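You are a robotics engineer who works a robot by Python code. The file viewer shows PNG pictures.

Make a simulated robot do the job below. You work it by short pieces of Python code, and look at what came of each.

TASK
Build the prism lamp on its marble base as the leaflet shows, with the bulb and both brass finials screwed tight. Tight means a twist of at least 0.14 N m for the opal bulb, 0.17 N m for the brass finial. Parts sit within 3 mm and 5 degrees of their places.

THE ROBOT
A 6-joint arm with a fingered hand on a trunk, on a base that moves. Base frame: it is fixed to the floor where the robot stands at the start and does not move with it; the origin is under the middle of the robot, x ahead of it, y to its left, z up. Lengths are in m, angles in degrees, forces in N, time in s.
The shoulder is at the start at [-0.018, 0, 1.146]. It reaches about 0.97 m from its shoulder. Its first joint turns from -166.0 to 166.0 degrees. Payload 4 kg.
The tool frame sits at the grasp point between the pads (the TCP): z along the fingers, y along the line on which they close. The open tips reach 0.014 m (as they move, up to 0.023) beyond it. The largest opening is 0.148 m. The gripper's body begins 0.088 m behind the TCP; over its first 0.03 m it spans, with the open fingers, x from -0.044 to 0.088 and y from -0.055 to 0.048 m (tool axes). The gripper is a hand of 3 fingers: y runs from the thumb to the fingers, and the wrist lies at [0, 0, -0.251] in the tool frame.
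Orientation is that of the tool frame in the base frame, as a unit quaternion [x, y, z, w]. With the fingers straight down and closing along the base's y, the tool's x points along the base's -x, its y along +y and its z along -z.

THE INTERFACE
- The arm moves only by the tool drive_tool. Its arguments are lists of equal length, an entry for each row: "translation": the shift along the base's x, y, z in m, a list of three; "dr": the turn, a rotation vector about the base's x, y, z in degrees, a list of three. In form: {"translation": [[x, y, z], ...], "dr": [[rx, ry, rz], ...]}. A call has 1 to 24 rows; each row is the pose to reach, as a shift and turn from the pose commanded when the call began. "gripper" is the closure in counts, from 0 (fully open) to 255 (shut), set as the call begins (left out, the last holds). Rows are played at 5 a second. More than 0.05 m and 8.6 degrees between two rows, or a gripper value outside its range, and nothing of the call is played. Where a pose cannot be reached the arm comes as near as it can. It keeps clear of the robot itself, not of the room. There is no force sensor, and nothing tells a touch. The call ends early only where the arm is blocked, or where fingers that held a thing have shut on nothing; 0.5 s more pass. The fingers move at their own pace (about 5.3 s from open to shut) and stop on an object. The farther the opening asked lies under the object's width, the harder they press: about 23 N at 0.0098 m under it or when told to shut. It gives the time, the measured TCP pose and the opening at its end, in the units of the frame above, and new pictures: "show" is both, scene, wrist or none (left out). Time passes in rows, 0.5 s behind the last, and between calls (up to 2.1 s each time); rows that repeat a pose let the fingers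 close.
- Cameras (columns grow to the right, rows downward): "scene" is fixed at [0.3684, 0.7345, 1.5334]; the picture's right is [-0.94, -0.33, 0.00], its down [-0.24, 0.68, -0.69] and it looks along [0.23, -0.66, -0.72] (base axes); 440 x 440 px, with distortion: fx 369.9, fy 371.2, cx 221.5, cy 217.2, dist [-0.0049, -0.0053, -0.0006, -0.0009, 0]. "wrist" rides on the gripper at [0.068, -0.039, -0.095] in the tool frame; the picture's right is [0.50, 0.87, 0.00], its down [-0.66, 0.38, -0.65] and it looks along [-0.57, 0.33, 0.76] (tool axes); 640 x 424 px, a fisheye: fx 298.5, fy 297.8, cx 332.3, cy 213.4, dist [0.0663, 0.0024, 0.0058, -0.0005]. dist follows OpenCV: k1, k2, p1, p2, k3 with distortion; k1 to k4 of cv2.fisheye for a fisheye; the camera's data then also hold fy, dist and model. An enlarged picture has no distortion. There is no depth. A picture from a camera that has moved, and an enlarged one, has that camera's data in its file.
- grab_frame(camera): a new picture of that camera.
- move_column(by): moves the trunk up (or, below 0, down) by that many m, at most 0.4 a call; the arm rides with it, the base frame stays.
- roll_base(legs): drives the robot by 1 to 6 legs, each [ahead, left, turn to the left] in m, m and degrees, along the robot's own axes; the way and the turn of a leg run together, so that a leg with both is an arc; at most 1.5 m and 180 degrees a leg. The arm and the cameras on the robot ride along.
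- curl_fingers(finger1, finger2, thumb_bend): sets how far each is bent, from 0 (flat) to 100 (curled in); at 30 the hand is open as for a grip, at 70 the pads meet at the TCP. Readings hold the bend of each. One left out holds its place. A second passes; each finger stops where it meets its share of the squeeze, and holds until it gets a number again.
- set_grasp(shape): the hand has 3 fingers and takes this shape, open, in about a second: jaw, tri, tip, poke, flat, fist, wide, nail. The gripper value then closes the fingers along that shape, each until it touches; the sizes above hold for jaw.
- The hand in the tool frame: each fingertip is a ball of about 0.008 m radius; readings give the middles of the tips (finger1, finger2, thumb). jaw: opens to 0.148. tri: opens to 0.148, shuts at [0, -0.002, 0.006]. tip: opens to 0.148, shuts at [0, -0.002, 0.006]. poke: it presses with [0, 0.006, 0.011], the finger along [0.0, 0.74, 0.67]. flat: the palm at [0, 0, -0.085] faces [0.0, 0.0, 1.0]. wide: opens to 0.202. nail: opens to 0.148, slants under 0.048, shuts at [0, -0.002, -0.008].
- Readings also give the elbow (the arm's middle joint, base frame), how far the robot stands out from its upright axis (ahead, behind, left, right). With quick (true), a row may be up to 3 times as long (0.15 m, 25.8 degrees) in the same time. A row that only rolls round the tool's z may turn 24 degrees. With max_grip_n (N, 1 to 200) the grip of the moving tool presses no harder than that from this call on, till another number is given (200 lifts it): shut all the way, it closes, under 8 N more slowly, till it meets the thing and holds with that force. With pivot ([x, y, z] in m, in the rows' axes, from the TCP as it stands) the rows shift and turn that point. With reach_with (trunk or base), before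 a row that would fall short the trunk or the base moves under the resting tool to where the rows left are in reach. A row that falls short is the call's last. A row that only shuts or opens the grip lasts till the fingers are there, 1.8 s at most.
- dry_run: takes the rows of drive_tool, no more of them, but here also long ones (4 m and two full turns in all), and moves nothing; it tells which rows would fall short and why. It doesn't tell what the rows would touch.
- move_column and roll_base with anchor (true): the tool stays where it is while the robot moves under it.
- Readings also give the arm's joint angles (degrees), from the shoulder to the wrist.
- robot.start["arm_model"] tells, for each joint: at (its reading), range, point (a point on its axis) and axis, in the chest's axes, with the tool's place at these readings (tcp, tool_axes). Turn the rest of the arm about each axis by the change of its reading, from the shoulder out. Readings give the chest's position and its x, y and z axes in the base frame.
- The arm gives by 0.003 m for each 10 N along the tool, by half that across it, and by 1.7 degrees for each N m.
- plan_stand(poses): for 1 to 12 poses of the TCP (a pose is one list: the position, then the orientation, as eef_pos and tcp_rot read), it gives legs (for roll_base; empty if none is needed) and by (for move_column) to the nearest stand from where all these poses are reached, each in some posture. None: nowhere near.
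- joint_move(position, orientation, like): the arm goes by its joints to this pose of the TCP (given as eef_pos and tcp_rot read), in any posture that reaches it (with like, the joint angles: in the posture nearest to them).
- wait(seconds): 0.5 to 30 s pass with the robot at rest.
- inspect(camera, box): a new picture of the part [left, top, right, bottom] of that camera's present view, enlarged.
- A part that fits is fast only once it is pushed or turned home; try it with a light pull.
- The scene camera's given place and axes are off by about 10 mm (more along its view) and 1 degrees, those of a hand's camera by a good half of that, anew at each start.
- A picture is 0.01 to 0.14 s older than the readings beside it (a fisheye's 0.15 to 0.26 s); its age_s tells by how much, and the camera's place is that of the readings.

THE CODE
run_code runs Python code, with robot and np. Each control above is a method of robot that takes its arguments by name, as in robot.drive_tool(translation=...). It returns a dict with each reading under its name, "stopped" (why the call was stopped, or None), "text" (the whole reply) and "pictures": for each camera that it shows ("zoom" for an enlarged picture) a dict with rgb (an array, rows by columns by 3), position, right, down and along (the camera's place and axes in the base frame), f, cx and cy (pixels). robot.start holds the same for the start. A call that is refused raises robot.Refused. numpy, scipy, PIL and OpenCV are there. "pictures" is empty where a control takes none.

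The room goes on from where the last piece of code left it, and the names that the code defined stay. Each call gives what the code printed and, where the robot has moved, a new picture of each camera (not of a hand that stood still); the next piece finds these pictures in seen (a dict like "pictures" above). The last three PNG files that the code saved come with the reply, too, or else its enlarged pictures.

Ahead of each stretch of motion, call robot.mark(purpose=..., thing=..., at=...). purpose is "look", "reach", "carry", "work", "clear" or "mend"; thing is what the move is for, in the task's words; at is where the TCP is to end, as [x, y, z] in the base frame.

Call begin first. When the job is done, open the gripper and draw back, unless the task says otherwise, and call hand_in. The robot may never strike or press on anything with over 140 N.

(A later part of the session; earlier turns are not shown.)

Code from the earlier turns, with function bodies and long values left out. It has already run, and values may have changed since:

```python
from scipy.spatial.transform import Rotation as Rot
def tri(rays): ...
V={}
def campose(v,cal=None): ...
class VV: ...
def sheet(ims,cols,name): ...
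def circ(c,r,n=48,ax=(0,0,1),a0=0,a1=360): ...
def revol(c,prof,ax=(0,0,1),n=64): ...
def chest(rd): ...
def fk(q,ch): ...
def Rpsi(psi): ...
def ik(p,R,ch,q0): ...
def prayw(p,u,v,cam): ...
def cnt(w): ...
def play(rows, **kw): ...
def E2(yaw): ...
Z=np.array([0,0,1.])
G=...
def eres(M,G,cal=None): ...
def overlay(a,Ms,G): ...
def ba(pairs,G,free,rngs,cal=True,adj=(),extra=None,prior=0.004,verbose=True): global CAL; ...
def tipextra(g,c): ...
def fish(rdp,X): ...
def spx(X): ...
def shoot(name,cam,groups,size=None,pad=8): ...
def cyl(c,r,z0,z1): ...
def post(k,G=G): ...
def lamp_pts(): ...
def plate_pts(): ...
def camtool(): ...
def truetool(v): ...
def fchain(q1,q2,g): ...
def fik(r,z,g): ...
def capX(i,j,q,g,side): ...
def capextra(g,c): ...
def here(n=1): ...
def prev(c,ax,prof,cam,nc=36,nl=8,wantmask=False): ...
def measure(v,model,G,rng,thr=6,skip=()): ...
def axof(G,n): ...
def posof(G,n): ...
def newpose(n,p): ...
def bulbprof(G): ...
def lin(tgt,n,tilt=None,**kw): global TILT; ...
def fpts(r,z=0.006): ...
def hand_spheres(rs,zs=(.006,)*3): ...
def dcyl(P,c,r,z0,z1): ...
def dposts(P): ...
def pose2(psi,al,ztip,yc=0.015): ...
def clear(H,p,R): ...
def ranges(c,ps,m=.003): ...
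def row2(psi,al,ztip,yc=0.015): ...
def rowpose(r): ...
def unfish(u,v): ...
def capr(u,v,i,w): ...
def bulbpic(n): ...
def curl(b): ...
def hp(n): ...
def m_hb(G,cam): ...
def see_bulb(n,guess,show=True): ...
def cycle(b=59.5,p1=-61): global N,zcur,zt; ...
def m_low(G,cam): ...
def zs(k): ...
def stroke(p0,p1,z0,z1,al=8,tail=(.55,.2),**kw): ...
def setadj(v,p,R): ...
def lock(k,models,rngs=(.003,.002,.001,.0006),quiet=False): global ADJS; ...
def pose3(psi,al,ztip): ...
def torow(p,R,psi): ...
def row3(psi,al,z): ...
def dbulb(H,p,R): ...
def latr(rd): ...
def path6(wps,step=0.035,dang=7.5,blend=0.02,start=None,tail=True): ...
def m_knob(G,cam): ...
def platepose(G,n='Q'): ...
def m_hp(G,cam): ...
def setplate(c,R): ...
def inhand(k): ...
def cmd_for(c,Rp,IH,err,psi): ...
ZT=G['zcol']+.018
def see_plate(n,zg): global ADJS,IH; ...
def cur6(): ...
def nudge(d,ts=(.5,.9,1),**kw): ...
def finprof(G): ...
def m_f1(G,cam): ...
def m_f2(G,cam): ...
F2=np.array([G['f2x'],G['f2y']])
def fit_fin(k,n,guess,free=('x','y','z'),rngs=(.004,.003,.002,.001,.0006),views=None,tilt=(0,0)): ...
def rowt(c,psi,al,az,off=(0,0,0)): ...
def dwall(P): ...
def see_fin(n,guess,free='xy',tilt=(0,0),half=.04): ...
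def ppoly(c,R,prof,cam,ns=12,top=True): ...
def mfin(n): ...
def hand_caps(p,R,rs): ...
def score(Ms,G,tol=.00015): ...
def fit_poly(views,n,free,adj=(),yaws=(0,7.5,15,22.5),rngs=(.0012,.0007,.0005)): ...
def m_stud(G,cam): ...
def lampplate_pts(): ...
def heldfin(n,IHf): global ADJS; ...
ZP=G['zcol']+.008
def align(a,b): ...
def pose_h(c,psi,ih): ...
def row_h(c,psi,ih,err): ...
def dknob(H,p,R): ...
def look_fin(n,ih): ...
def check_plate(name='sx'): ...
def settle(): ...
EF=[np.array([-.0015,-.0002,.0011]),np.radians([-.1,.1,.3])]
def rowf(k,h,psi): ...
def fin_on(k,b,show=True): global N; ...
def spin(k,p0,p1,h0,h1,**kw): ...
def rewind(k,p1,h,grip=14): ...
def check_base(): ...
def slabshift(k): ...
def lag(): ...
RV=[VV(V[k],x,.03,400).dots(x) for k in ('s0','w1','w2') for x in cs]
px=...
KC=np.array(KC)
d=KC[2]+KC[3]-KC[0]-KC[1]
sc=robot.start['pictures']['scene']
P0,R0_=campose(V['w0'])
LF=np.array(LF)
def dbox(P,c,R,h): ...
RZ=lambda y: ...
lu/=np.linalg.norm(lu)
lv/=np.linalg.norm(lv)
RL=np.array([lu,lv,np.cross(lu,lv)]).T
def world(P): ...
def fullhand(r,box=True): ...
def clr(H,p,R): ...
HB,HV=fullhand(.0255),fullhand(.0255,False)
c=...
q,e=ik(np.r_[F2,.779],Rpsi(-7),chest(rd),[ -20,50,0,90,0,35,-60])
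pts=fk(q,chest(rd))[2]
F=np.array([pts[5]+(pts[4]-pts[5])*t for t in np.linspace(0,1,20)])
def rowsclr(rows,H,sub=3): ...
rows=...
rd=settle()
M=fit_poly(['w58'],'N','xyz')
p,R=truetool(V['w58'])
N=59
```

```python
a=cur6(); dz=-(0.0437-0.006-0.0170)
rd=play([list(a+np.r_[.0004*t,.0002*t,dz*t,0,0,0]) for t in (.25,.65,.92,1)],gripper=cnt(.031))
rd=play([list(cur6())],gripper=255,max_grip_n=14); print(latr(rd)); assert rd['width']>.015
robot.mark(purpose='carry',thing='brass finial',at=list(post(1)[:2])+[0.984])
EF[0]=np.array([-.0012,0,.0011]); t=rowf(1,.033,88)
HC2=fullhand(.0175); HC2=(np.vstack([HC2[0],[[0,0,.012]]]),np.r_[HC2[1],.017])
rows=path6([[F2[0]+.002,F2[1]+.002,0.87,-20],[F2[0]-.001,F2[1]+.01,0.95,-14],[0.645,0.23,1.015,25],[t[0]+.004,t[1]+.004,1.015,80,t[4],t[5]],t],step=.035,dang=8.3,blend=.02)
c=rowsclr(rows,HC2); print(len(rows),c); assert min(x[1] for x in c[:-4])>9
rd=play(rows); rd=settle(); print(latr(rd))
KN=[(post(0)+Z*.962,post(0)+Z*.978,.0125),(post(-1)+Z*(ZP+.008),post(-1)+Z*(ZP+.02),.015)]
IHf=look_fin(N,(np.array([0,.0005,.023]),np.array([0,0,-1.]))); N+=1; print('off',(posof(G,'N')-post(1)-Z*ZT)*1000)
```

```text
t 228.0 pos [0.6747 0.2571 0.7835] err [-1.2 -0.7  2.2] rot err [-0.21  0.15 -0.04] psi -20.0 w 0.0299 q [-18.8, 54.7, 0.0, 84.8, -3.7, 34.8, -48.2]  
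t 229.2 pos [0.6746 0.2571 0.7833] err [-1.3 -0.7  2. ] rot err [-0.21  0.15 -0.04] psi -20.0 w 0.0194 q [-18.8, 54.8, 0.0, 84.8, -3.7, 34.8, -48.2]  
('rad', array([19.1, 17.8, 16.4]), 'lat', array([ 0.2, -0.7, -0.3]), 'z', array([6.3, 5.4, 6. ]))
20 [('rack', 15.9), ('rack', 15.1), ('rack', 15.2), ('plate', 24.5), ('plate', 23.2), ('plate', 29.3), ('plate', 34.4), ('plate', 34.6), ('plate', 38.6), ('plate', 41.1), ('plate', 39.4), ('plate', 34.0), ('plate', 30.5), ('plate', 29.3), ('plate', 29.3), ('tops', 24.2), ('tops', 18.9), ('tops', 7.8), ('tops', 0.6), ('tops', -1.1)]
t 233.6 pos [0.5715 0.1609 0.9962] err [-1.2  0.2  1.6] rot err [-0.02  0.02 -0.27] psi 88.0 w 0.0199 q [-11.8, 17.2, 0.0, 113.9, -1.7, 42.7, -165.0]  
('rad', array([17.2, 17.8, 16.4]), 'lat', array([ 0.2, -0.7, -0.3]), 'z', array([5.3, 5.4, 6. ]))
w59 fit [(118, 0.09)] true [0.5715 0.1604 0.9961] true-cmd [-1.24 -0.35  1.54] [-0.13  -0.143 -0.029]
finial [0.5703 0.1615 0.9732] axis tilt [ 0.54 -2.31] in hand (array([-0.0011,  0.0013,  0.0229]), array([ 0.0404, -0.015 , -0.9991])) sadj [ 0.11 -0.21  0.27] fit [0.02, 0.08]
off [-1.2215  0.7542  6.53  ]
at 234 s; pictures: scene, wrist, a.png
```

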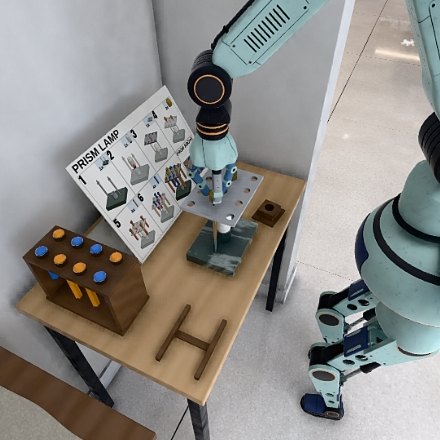

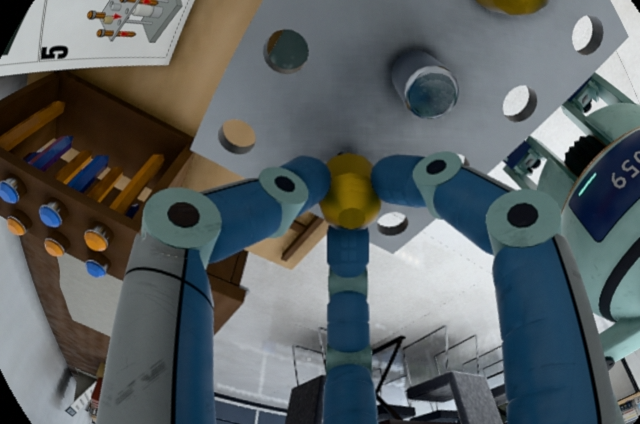

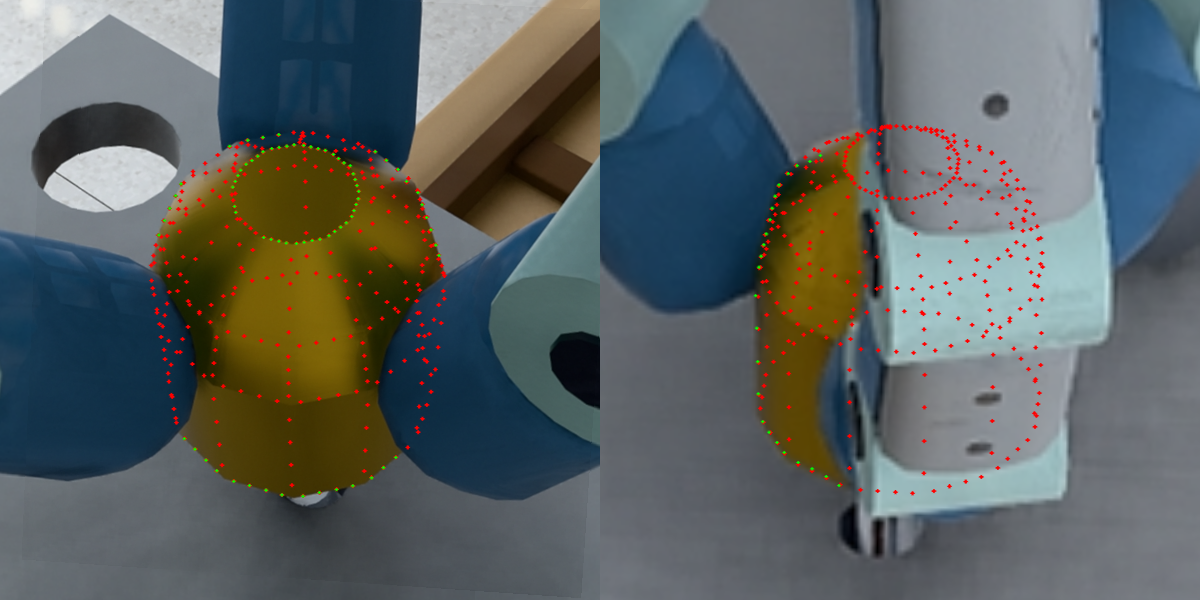

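```python
e1=[np.array([-.0012,-.0003,.0013]),np.radians([-.13,-.14,0])]
rows=[row_h(post(1)+Z*(ZP+b),88,IHf,e1) for b in (.0145,.012,.0095,.007,.0048,.0035)]
rd=play(rows); rd=settle(); print(latr(rd))
IHf2=look_fin(N,IHf); N+=1; print('off',(posof(G,'N')-post(1)-Z*ZP)*1000,np.degrees(G['Nyaw'])%30)
```

```text
t 235.5 pos [0.5726 0.1618 0.9832] err [-1.1  0.9  1.3] rot err [-0.23 -0.12  0.3 ] psi 88.0 w 0.0199 q [-13.3, 18.6, 0.0, 114.5, -6.1, 40.7, -160.3]  
('rad', array([18.1, 17.8, 16.4]), 'lat', array([-0.3, -0.7, -0.3]), 'z', array([5.9, 5.4, 6. ]))
w60 fit [(117, 0.09)] true [0.5722 0.1607 0.9838] true-cmd [-1.56 -0.17  1.9 ] [-0.337 -0.485  0.321]
finial [0.5712 0.1606 0.961 ] axis tilt [-0.19  0.27] in hand (array([-0.0008,  0.0014,  0.0227]), array([ 0.0392, -0.0177, -0.9991])) sadj [ 0.18 -0.29  0.35] fit [0.02, 0.08]
off [-0.3457 -0.1845  4.2701] 29.80282147882329
at 236 s; pictures: scene, wrist, a.png
```

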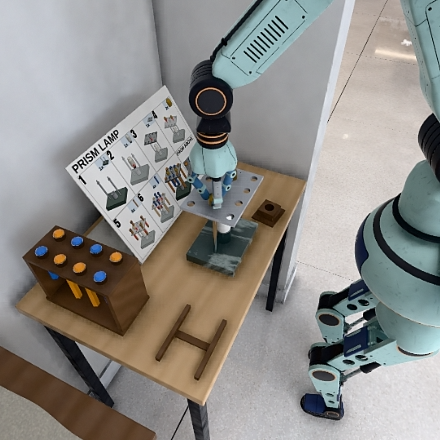

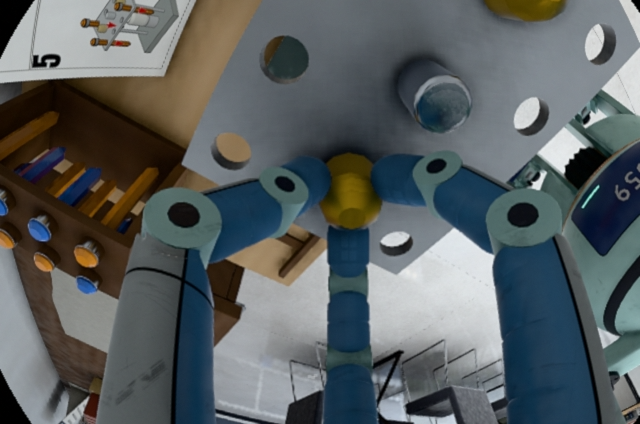

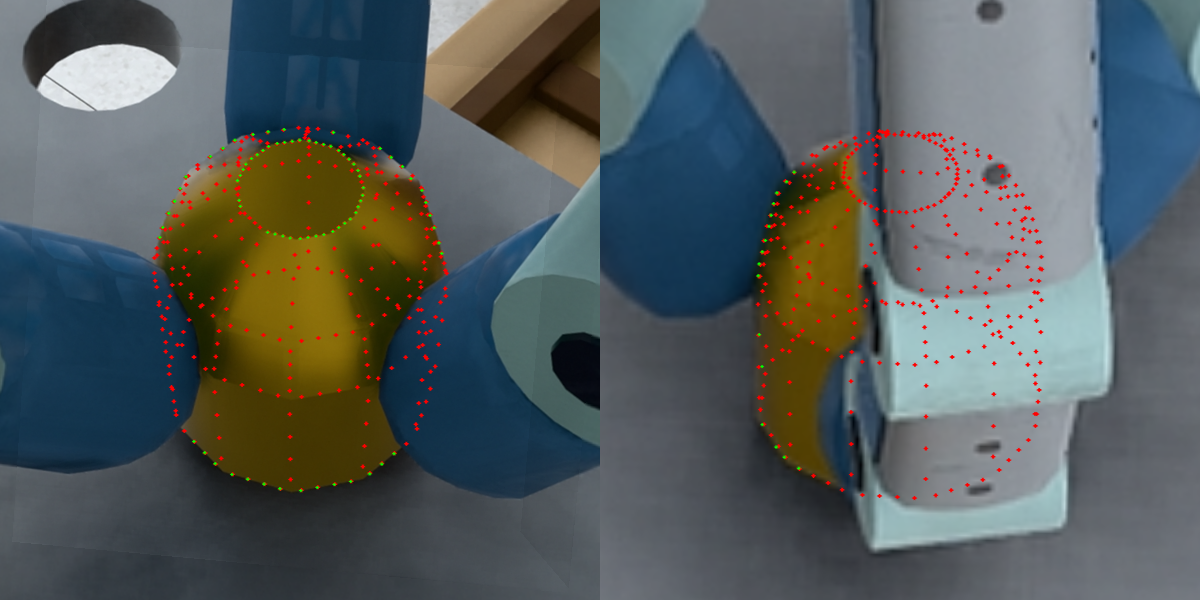

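```python
robot.mark(purpose='work',thing='brass finial',at=list(post(1)[:2])+[0.983])
cen=IHf2[0]+IHf2[1]*.0167
def ihb(s): ax=IHf2[1]*(1-s)+np.array([0,0,-1.])*s; ax/=np.linalg.norm(ax); return (cen-ax*.0167,ax)
e1=[np.array([-.0013,-.0002,.0013]),np.radians([-.2,-.25,.25])]
ps_=list(np.linspace(80,24,8))+list(np.linspace(24,-213,12)[1:])+[-225]
rows=[row_h(post(1)+Z*(ZP+.0034-.0008*(88-p)/313),p,ihb(np.clip((64-p)/40,0,1)),e1) for p in ps_]
H=hand_spheres([.0181,.0178,.0164]); print([round(dknob(H,*pose_h(post(1)+Z*(ZP+.0037),p,ihb(1)))*1000,1) for p in (-6.6,-126.6,-225)],dknob(hand_spheres([.023]*3),post(1)+Z*(ZP+.026),Rpsi(-225)))
try: rd=play(rows)
except robot.Refused as ex: print(ex); rd=None
if rd: rd=settle(); print(latr(rd)); bz=fin_on(1,.0034)
```

```text
[0.5, 0.8, 5.8] 0.002901901669635547
t 240.3 pos [0.5723 0.1599 0.9817] err [-1.5 -1.7  0.9] rot err [-0.11 -0.04 -0.03] psi -225.3 w 0.0201 q [-11.8, 18.9, 0.0, 114.0, -1.8, 41.2, 148.3]  
('rad', array([18. , 18.5, 16.4]), 'lat', array([ 0.2,  0.3, -0.3]), 'z', array([4.9, 4.8, 6. ]))
w61 fit [(121, 0.04)] true [0.5726 0.1609 0.9826] true-cmd [-1.18 -0.72  1.89] [-0.095 -0.309  0.349]
FINIAL off mm [-0.23 -0.24  3.58] yaw mod30 16.3 rel hand 1.2 fit 0.02
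at 241 s; pictures: scene, wrist, a.png
```

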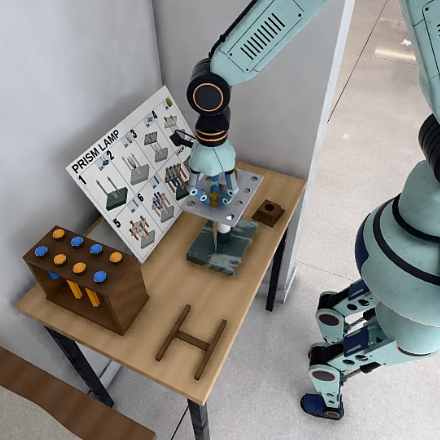

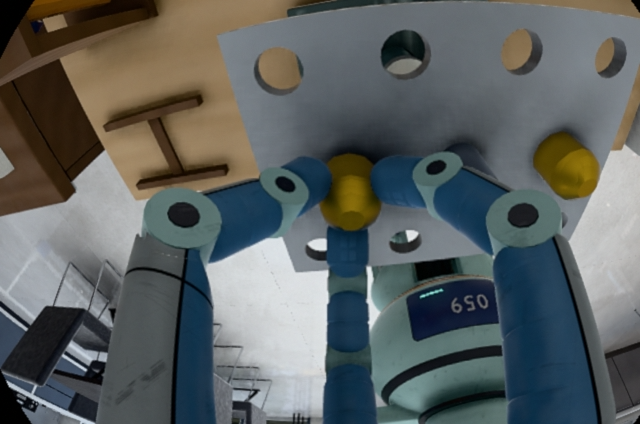

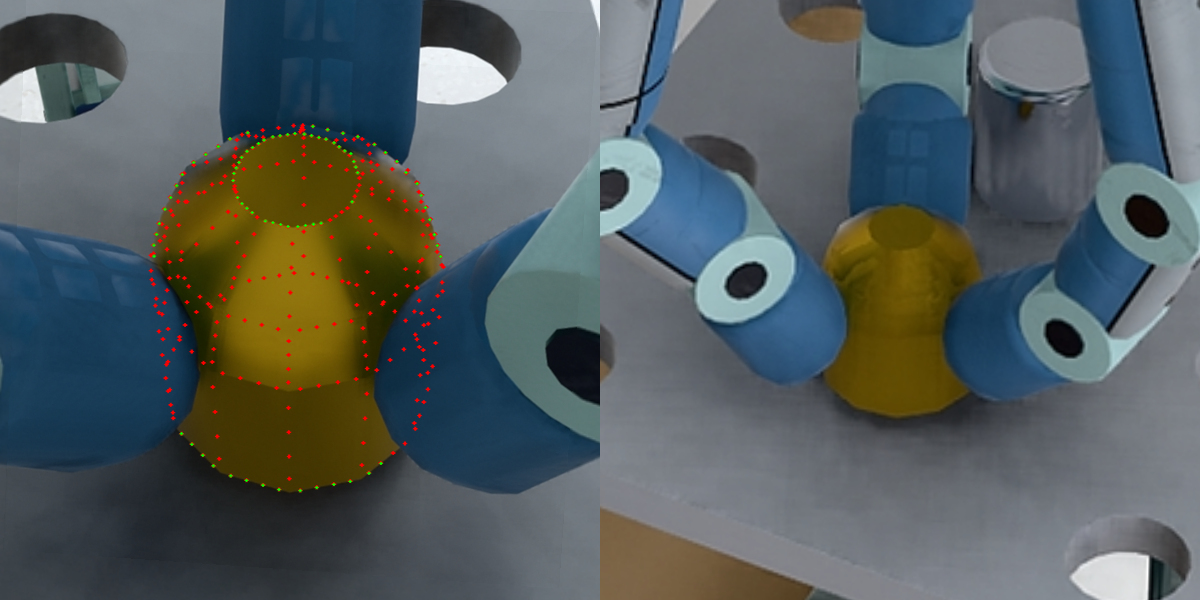

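```python
EF[:]=[np.array([-.0012,-.0003,.0012]),np.radians([-.15,-.2,.25])]
for i in range(3):
    h=.022; rewind(1,88,h); rd=spin(1,88,-224,h,h-.0011); assert not rd['stopped']; rd=settle(); print(latr(rd)); b0=bz; bz=fin_on(1,bz-.0009)
    if b0-bz<.0006 or bz<.0012: break
```

```text
t 241.9 pos [0.5725 0.1601 0.9817] err [-1.3 -1.5  0.9] rot err [-0.16 -0.14  0.33] psi -225.3 w 0.0291 q [-11.8, 18.9, 0.0, 114.0, -1.8, 41.3, 148.1]  
t 245.2 pos [0.5733 0.1609 0.9854] err [ 0.6 -0.1  1.9] rot err [-0.31  0.13  0.22] psi 88.0 w 0.0291 q [-12.0, 18.7, 0.0, 113.8, -2.0, 41.7, -164.8]  
t 246.4 pos [0.5729 0.1607 0.9851] err [ 0.2 -0.3  1.6] rot err [-0.15 -0.04  0.06] psi 88.0 w 0.0196 q [-12.0, 18.7, 0.0, 113.9, -2.0, 41.6, -164.6]  
('rad', array([18.1, 17.5, 16.5]), 'lat', array([-0.1,  0.9,  0.4]), 'z', array([5.5, 5.1, 5.4]))
t 249.9 pos [0.5716 0.1607 0.9834] err [-1.1 -0.3  1. ] rot err [0.09 0.08 0.21] psi -224.0 w 0.0204 q [-11.8, 18.7, 0.0, 114.1, -1.5, 41.4, 146.7]  
('rad', array([18.7, 16.4, 16.8]), 'lat', array([-1.6, -1. , -0.2]), 'z', array([6.1, 4.8, 6.1]))
w62 fit [(124, 0.05)] true [0.5713 0.1616 0.9839] true-cmd [-1.46  0.52  1.52] [ 0.176 -0.164  0.381]
FINIAL off mm [-0.09 -0.28  2.91] yaw mod30 7.0 rel hand 20.7 fit 0.02
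t 251.4 pos [0.5716 0.1605 0.9833] err [-1.1 -0.5  0.9] rot err [0.23 0.14 0.21] psi -224.0 w 0.0303 q [-11.7, 18.7, 0.0, 114.1, -1.3, 41.4, 146.4]  
t 254.8 pos [0.5722 0.1607 0.9845] err [-0.5 -0.3  1. ] rot err [ 0.1  -0.12  0.38] psi 88.0 w 0.0308 q [-11.8, 18.3, 0.0, 114.4, -1.7, 41.2, -165.4]  
t 255.9 pos [0.572  0.1605 0.9846] err [-0.7 -0.5  1.1] rot err [ 0.09 -0.12  0.22] psi 88.0 w 0.0212 q [-11.8, 18.3, 0.0, 114.4, -1.7, 41.2, -165.2]  
('rad', array([17.2, 17.4, 18. ]), 'lat', array([ 0.6, -0.3,  0.9]), 'z', array([6. , 4.6, 5.2]))
t 259.3 pos [0.5719 0.1592 0.9844] err [-0.8 -1.8  2. ] rot err [ 0.04 -0.03 -0.05] psi -224.0 w 0.0213 q [-11.7, 18.4, 0.0, 114.3, -1.5, 41.1, 146.8]  
('rad', array([16.2, 16.1, 17.5]), 'lat', array([0.7, 0.3, 0.1]), 'z', array([4.7, 5.7, 4.3]))
w63 fit [(124, 0.05)] true [0.5715 0.1606 0.9846] true-cmd [-1.28 -0.47  2.2 ] [ 0.229 -0.432  0.015]
FINIAL off mm [-0.22 -0.26  1.88] yaw mod30 24.6 rel hand 8.6 fit 0.03
t 260.7 pos [0.5716 0.1625 0.9825] err [-1.1  1.5  0.1] rot err [ 0.15 -0.07  0.06] psi -224.0 w 0.0287 q [-11.8, 18.5, 0.0, 114.4, -1.4, 41.0, 146.6]  
t 264.1 pos [0.5717 0.1602 0.9845] err [-1.  -0.8  1. ] rot err [-0.06  0.04  0.38] psi 88.0 w 0.0293 q [-11.8, 18.5, 0.0, 114.2, -1.8, 41.3, -165.3]  
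t 265.3 pos [0.5715 0.1602 0.9844] err [-1.2 -0.8  0.9] rot err [-0.23  0.04  0.06] psi 88.0 w 0.0193 q [-11.8, 18.5, 0.0, 114.2, -1.8, 41.3, -165.1]  
('rad', array([16.3, 16.5, 16.7]), 'lat', array([ 0.1, -0.3, -0.4]), 'z', array([6.3, 5.6, 6.4]))
t 268.7 pos [0.5728 0.16   0.9832] err [ 0.1 -1.   0.8] rot err [0.34 0.1  0.06] psi -224.0 w 0.0202 q [-11.7, 18.7, 0.0, 114.1, -1.4, 41.2, 146.6]  
('rad', array([17.6, 15.9, 16.3]), 'lat', array([ 0.2, -1.2, -0.3]), 'z', array([5. , 6.7, 4.9]))
w64 fit [(121, 0.05)] true [0.5719 0.1607 0.9833] true-cmd [-0.86 -0.39  0.88] [ 0.253 -0.254  0.184]
FINIAL off mm [-0.2  -0.25  1.04] yaw mod30 13.3 rel hand 27.1 fit 0.03
at 269 s; pictures: scene, wrist, a.png
```

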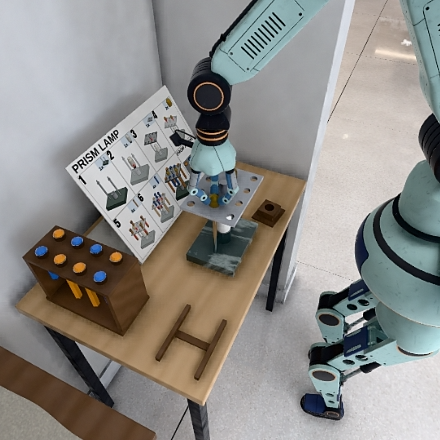

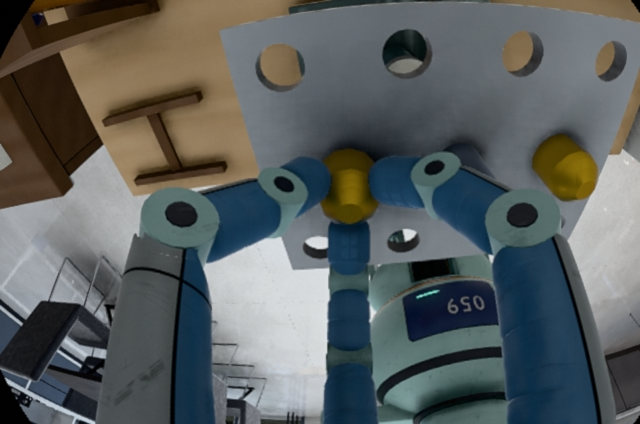

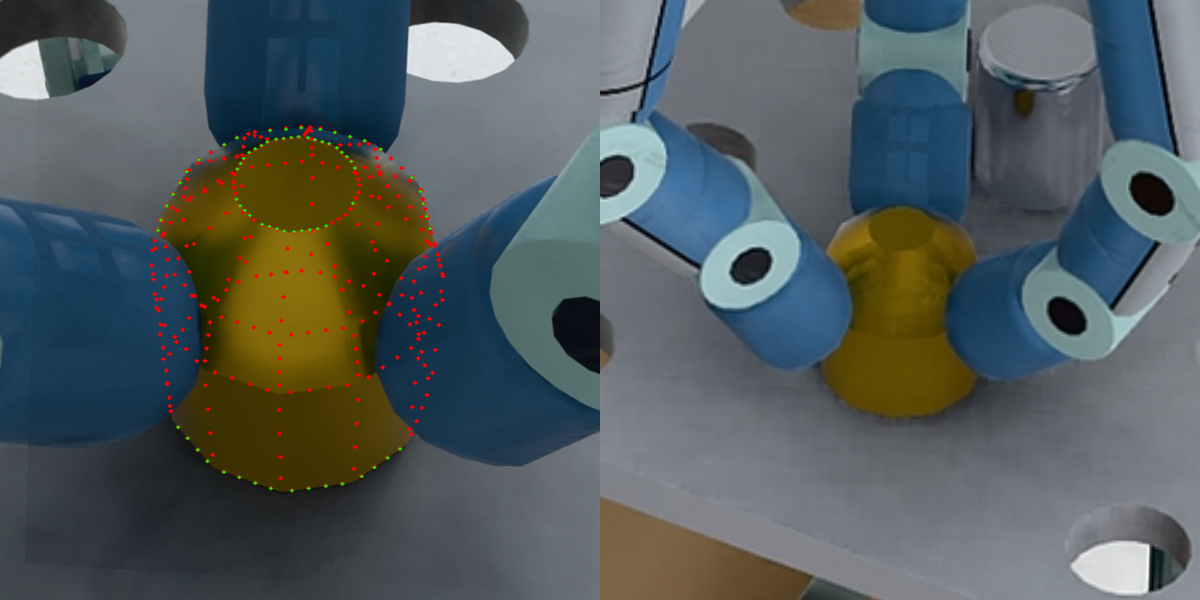

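```python
h=.0213; rewind(1,88,h); bz=fin_on(1,.001,False); rd=spin(1,88,-152,h,h-.0008); assert not rd['stopped']; print(latr(rd)); rd=settle(); bz=fin_on(1,.0004); print(lag())
```

```text
t 270.5 pos [0.5731 0.1606 0.9835] err [ 0.4 -0.4  1.1] rot err [0.34 0.1  0.1 ] psi -224.0 w 0.0302 q [-11.7, 18.7, 0.0, 114.1, -1.4, 41.2, 146.6]  
t 273.9 pos [0.5731 0.1605 0.983 ] err [ 0.4 -0.5  0.2] rot err [-0.14  0.12  0.06] psi 88.0 w 0.0305 q [-11.9, 18.8, 0.0, 114.0, -1.9, 41.4, -164.9]  
t 275.1 pos [0.5728 0.1604 0.9831] err [ 0.1 -0.6  0.3] rot err [-0.14  0.12 -0.11] psi 88.0 w 0.0196 q [-11.9, 18.8, 0.0, 114.0, -1.9, 41.4, -164.7]  
('rad', array([18.4, 17.1, 17.2]), 'lat', array([-0.2, -0.2,  0.1]), 'z', array([5.6, 5.6, 5.8]))
w65 fit [(114, 0.07)] true [0.5718 0.1608 0.9833] true-cmd [-0.98 -0.21  0.53] [-0.361 -0.169  0.014]
FINIAL off mm [-0.3  -0.31  1.1 ] yaw mod30 13.3 rel hand 15.3 fit 0.02
t 278.0 pos [0.5717 0.1606 0.9824] err [-1.  -0.4  0.4] rot err [-0.15  0.27  0.13] psi -152.0 w 0.0199 q [-11.8, 18.9, 0.0, 114.0, -1.9, 41.6, 75.2]  
('rad', array([17.2, 16.6, 16.5]), 'lat', array([-0.1, -1.3,  0.2]), 'z', array([5.4, 6. , 4.8]))
w66 fit [(85, 0.06)] true [0.5711 0.1612 0.983 ] true-cmd [-1.65  0.12  1.01] [0.052 0.325 0.249]
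FINIAL off mm [-0.39 -0.14  0.2 ] yaw mod30 19.9 rel hand 21.6 fit 0.02
(0.286, 0.234)
at 278 s; pictures: scene, wrist, a.png
```

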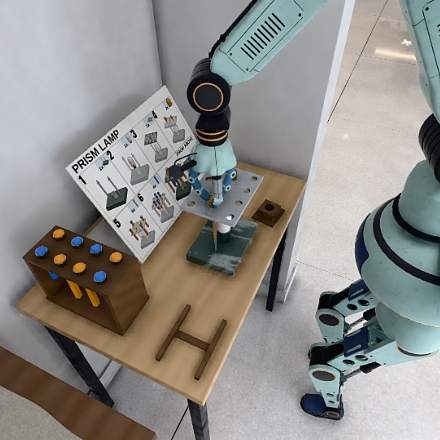

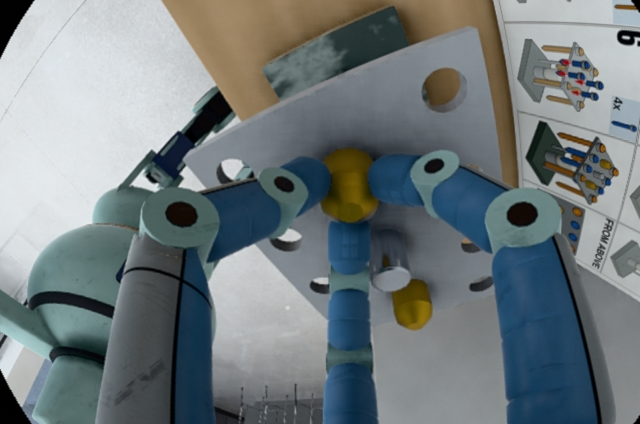

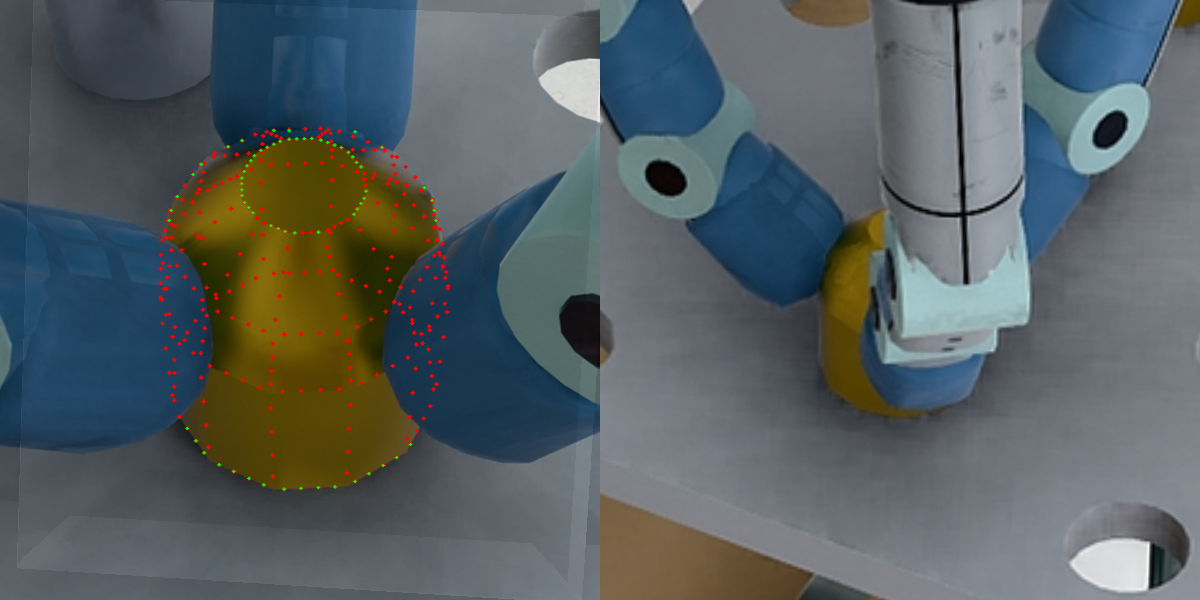

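```python
rd=play([list(cur6())],gripper=cnt(.032))
EF[:]=[np.array([-.0013,.0002,.0011]),np.radians([0,0,.25])]
rd=play([rowf(1,.017,-154),rowf(1,.0125,-155)]); rd=play([list(cur6())],gripper=255,max_grip_n=23); print(latr(rd)); bz=fin_on(1,.0002,False); print('lag',lag())
def twist(k,ps_):
    global bz
    rd=play([rowf(k,.0125,p) for p in ps_]); rd=settle(); print(latr(rd)); bz=fin_on(k,.0002); print('lag',lag())
twist(1,(-159,-164,-169,-173,-176,-178))
```

```text
t 279.5 pos [0.5719 0.1616 0.9822] err [-0.8  0.6  0.2] rot err [-0.15  0.27  0.13] psi -152.0 w 0.0334 q [-11.8, 18.9, 0.0, 113.9, -1.7, 41.5, 74.8]  
t 280.4 pos [0.5718 0.1604 0.9758] err [-1.  -0.1  1.7] rot err [0.22 0.05 0.29] psi -155.0 w 0.0333 q [-11.7, 19.3, 0.0, 114.6, -1.7, 40.0, 77.8]  
t 281.8 pos [0.571  0.1609 0.9754] err [-1.8  0.4  1.3] rot err [0.11 0.02 0.18] psi -155.0 w 0.0219 q [-11.7, 19.5, 0.0, 114.7, -1.7, 39.8, 77.7]  
('rad', array([16.7, 16.3, 16.8]), 'lat', array([-1.5, -0.2, -0.3]), 'z', array([5. , 5.5, 4.9]))
w67 fit [(76, 0.06)] true [0.571  0.1612 0.9752] true-cmd [-1.88  0.64  1.12] [0.415 0.094 0.486]
FINIAL off mm [-0.43 -0.07  0.29] yaw mod30 20.4 rel hand 24.9 fit 0.01
lag (0.815, 0.4)
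t 283.9 pos [0.5724 0.1609 0.975 ] err [-0.4  0.4  0.9] rot err [-0.12  0.11  0.52] psi -178.0 w 0.0218 q [-11.9, 19.6, 0.0, 114.4, -2.3, 40.1, 101.1]  
('rad', array([15.4, 17.7, 16.1]), 'lat', array([-1.9, -2.4, -0.2]), 'z', array([4.6, 5.2, 4.1]))
w68 fit [(95, 0.05)] true [0.5723 0.1613 0.9749] true-cmd [-0.59  0.71  0.83] [-0.079  0.061  0.749]
FINIAL off mm [-0.5  -0.21  0.06] yaw mod30 12.2 rel hand 9.5 fit 0.02
lag (0.575, 0.654)
at 284 s; pictures: scene, wrist, a.png
```

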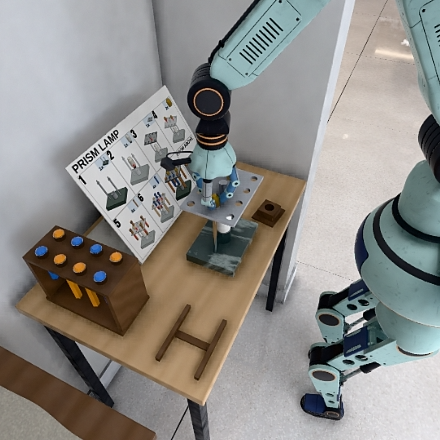

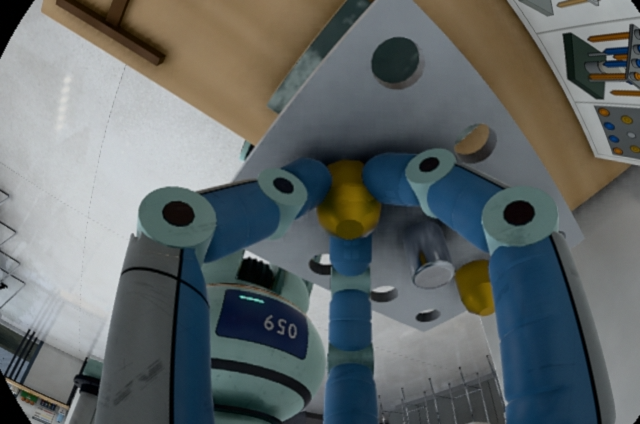

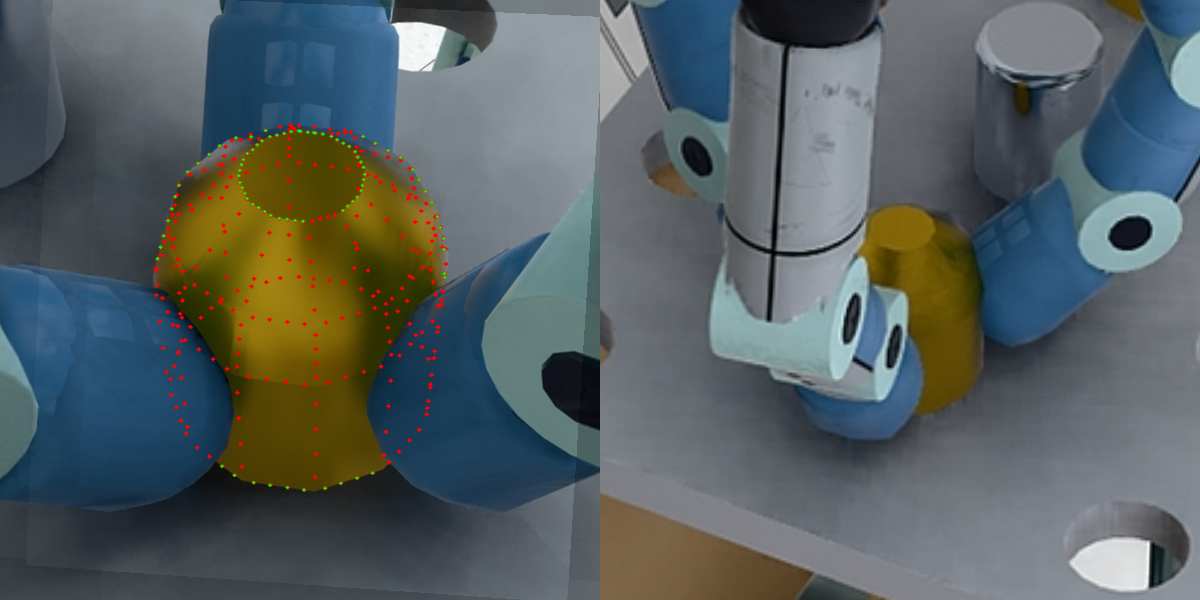

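```python
twist(1,(-181,-184,-186,-188))
```

```text
t 285.6 pos [0.5735 0.1604 0.9749] err [ 0.7 -0.1  0.8] rot err [-0.12 -0.11  0.43] psi -188.0 w 0.0213 q [-11.8, 19.5, 0.0, 114.6, -2.2, 39.7, 111.0]  
('rad', array([15.6, 16.6, 15.7]), 'lat', array([-0.9,  0.5, -0.3]), 'z', array([5. , 5. , 5.3]))
w69 fit [(119, 0.04)] true [0.5727 0.161  0.9751] true-cmd [-0.17  0.43  0.94] [ 0.043 -0.269  0.662]
FINIAL off mm [-0.56 -0.22  0.03] yaw mod30 0.8 rel hand 8.1 fit 0.02
lag (0.647, 0.604)
at 286 s; pictures: scene, wrist, a.png
```

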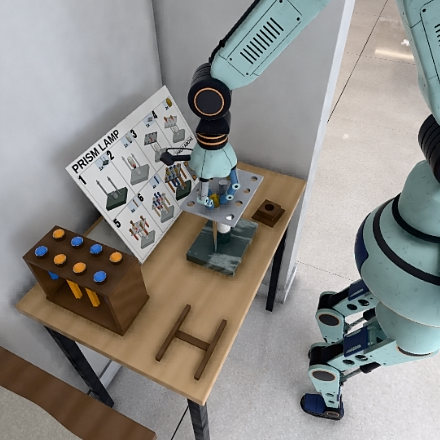

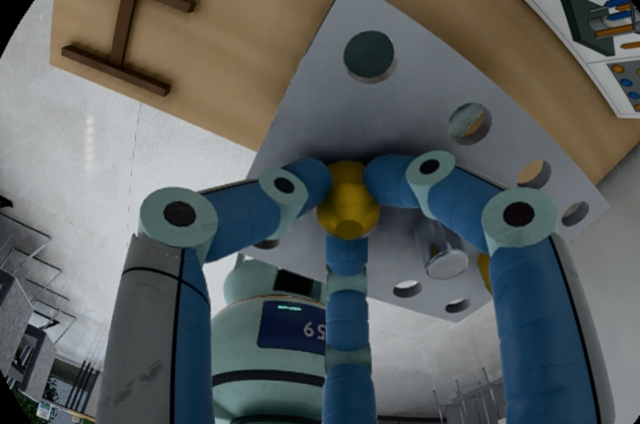

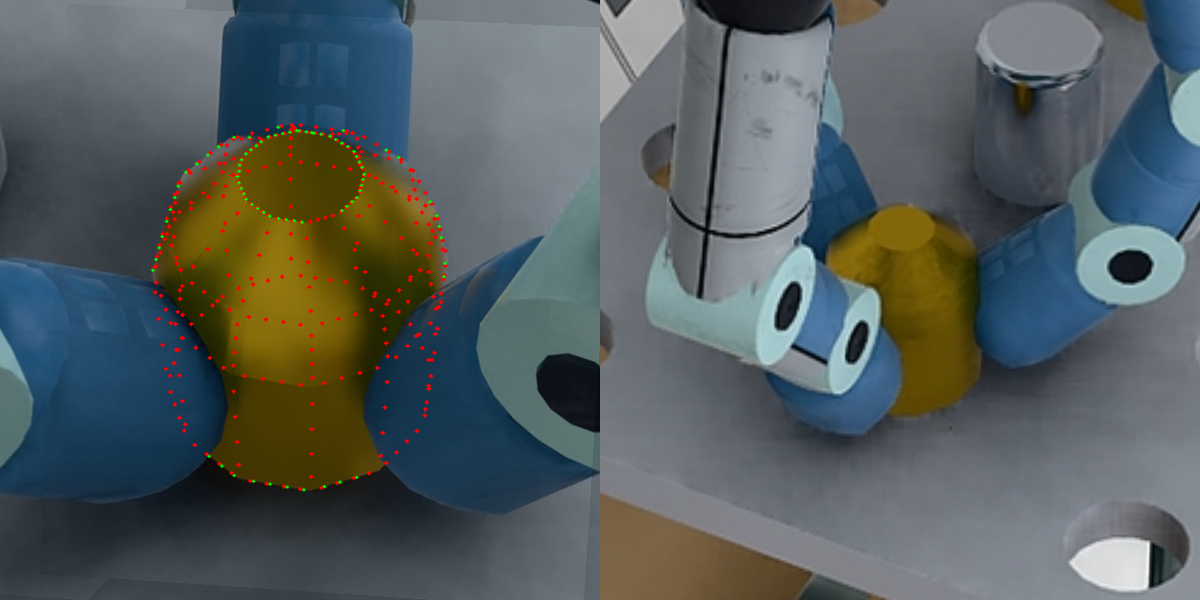

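```python
twist(1,(-191,-194,-196,-198))
```

```text
t 287.1 pos [0.5736 0.1603 0.9749] err [ 0.8 -0.2  0.8] rot err [ 0.1  -0.13  0.75] psi -198.0 w 0.0214 q [-11.8, 19.5, 0.0, 114.6, -2.0, 39.8, 120.6]  
('rad', array([15.6, 16.6, 15.7]), 'lat', array([-0.9,  0.5, -0.3]), 'z', array([5. , 5. , 5.3]))
w70 fit [(120, 0.04)] true [0.5727 0.1607 0.975 ] true-cmd [-0.11  0.19  0.94] [ 0.115 -0.222  0.811]
FINIAL off mm [-0.58 -0.25  0.1 ] yaw mod30 21.3 rel hand 8.4 fit 0.01
lag (0.901, 0.786)
at 288 s; pictures: scene, wrist, a.png
```

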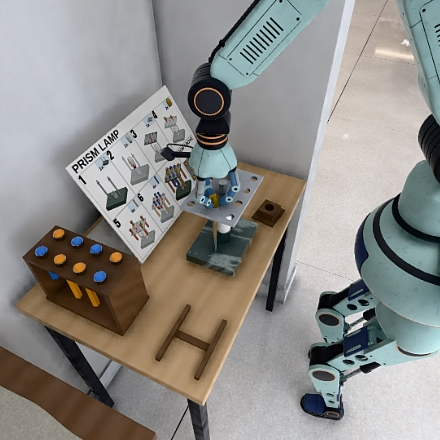

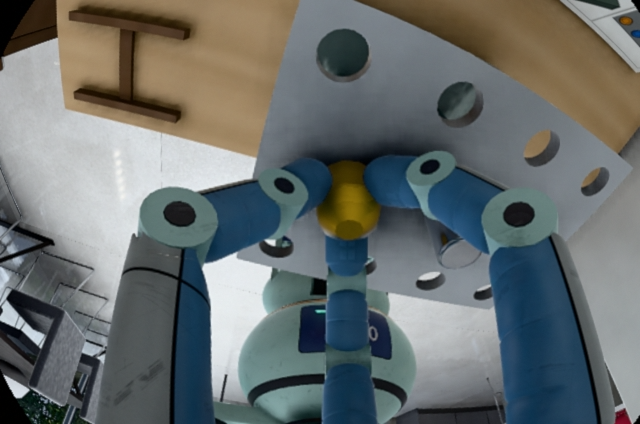

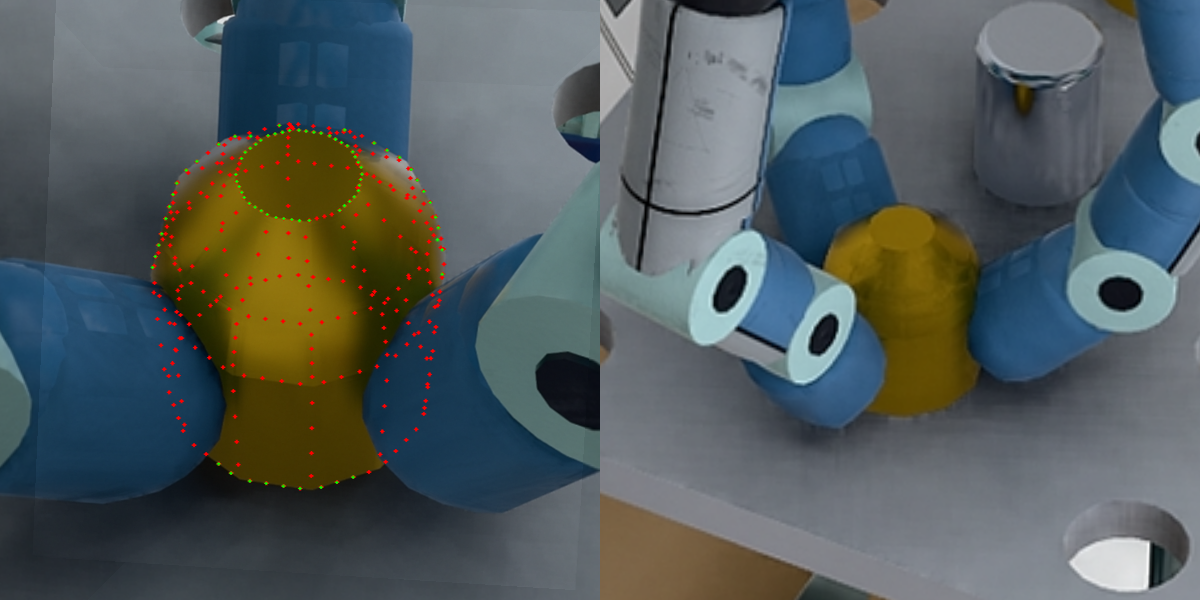

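```python
robot.mark(purpose='clear',thing='brass finial',at=list(post(1)[:2])+[1.01])
rd=play([list(cur6())],gripper=cnt(.034)); print(latr(rd)); bz=fin_on(1,.0002); print('lag',lag())
KN=[(post(0)+Z*.962,post(0)+Z*.978,.0125)]+[(post(j)+Z*(ZP+.008),post(j)+Z*(ZP+.02),.015) for j in (1,-1)]
g=check_plate()
```

```text
t 289.2 pos [0.5705 0.1595 0.9748] err [-2.3 -1.   0.7] rot err [0.   0.   0.17] psi -198.0 w 0.0348 q [-11.8, 19.4, 0.0, 114.7, -2.1, 39.7, 121.2]  
('rad', array([25. , 26. , 23.9]), 'lat', array([-1.1,  0.2, -0.5]), 'z', array([5.1, 6.1, 6.4]))
w71 fit [(136, 0.04)] true [0.5716 0.1605 0.9763] true-cmd [-1.25 -0.08  2.2 ] [ 0.112 -0.236  0.305]
FINIAL off mm [-0.45 -0.2   0.31] yaw mod30 21.8 rel hand 9.5 fit 0.01
lag (0.427, 0.316)
plate moved mm 0.09 -0.04 deg yaw,tx,ty [-0.16 -0.07 -0.11] 119
at 289 s; pictures: scene, wrist, a.png
```

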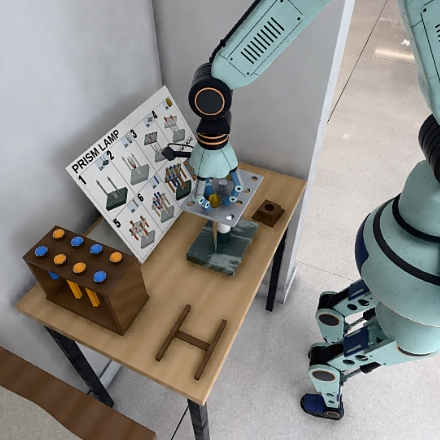

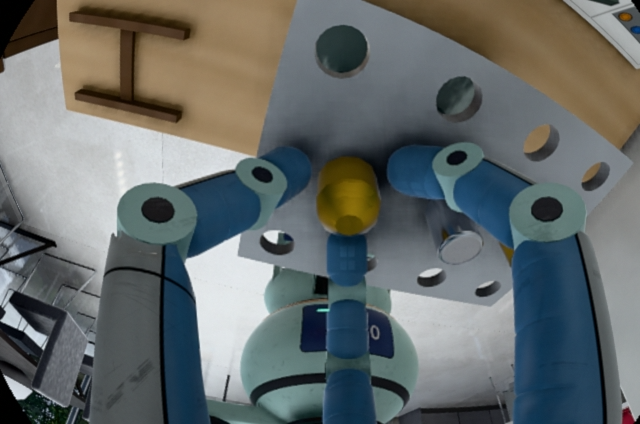

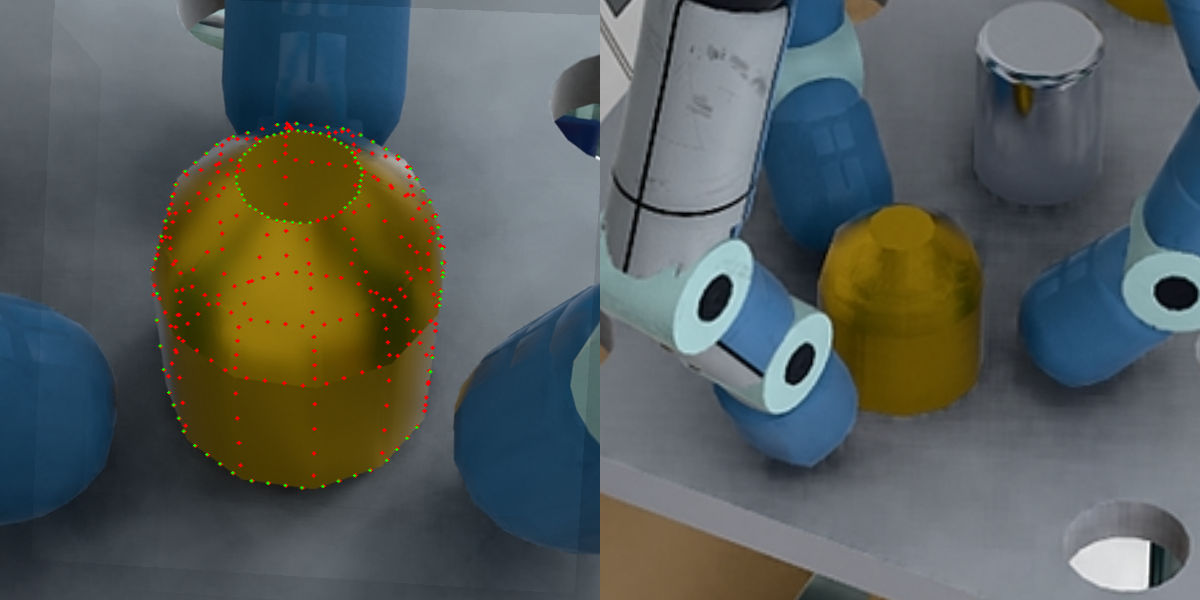

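```python
e1,e2=E2(G['kyaw']); KCn=np.array([G['kx'],G['ky'],G['kz']])
a=VV(V['s0'],KCn,.13,900); b=VV(V['w1'],KCn-[0,0,.04],.13,900)
for sa,sb,tip in [((679,537),(1162,349),(1176,849)),((575,426),(1324,309),(1325,661)),((478,321),(1475,273),(1468,616)),((388,222),(1618,240),(1600,706)),((520,617),(1070,287),None),((419,499),(1226,252),(1236,721)),((326,390),(1373,220),(1372,679)),((238,287),(1512,189),(1506,513))]:
    X,e=tri([a.ray(*sa),b.ray(sb[0]-900,sb[1])]); L=None
    if tip: L=G['kz']-tri([(X,Z),b.ray(tip[0]-900,tip[1])])[0][2]
    print(X,e,round((X-KCn)@e1,4),round((X-KCn)@e2,4),round(X[2]-G['kz'],4),L)
def slot(i,j,G=G):
    e1,e2=E2(G['kyaw']); return np.array([G['kx'],G['ky'],G['kz']])+(i-1.5)*.052*e1+j*.026*e2
hp_=[(0,.013),(.0125,.013),(.0135,.012),(.016,.012),(.021,.007)]
ims=[VV(V[k],slot(0,-1)+Z*.01,.022,500).dots(revol(slot(0,-1),hp_,n=36)) for k in ('s0','w1','w4')]
ims+=[VV(V[k],slot(0,-1)-Z*.115,.022,500).dots(revol(slot(0,-1),[(-.10,.008),(-.118,.008),(-.13,.0005)],n=24)) for k in ('w0','w1','w3')]
sheet(ims,3,'a.png')
```

```text
[0.7231 0.3419 0.9361] [0.1, 0.1] -0.0749 -0.0263 0.0177 0.1356294423914317
[0.7726 0.3359 0.9362] [0.2, 0.2] -0.025 -0.026 0.0177 0.09004759214436764
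[0.822  0.3298 0.9361] [0.1, 0.1] 0.0247 -0.0259 0.0177 0.0899431460561737
[0.8715 0.3233 0.936 ] [0.1, 0.1] 0.0747 -0.0261 0.0176 0.1356379905394427
[0.7299 0.3935 0.9361] [0.0, 0.0] -0.0746 0.0258 0.0177 None
[0.7794 0.3874 0.9362] [0.1, 0.1] -0.0248 0.026 0.0178 0.13519546810221217
[0.8287 0.3811 0.936 ] [0.1, 0.1] 0.0249 0.0259 0.0175 0.13557989397652326
[0.8783 0.375  0.936 ] [0.2, 0.2] 0.0749 0.0261 0.0176 0.09080680711107614
at 289 s; pictures: a.png
```

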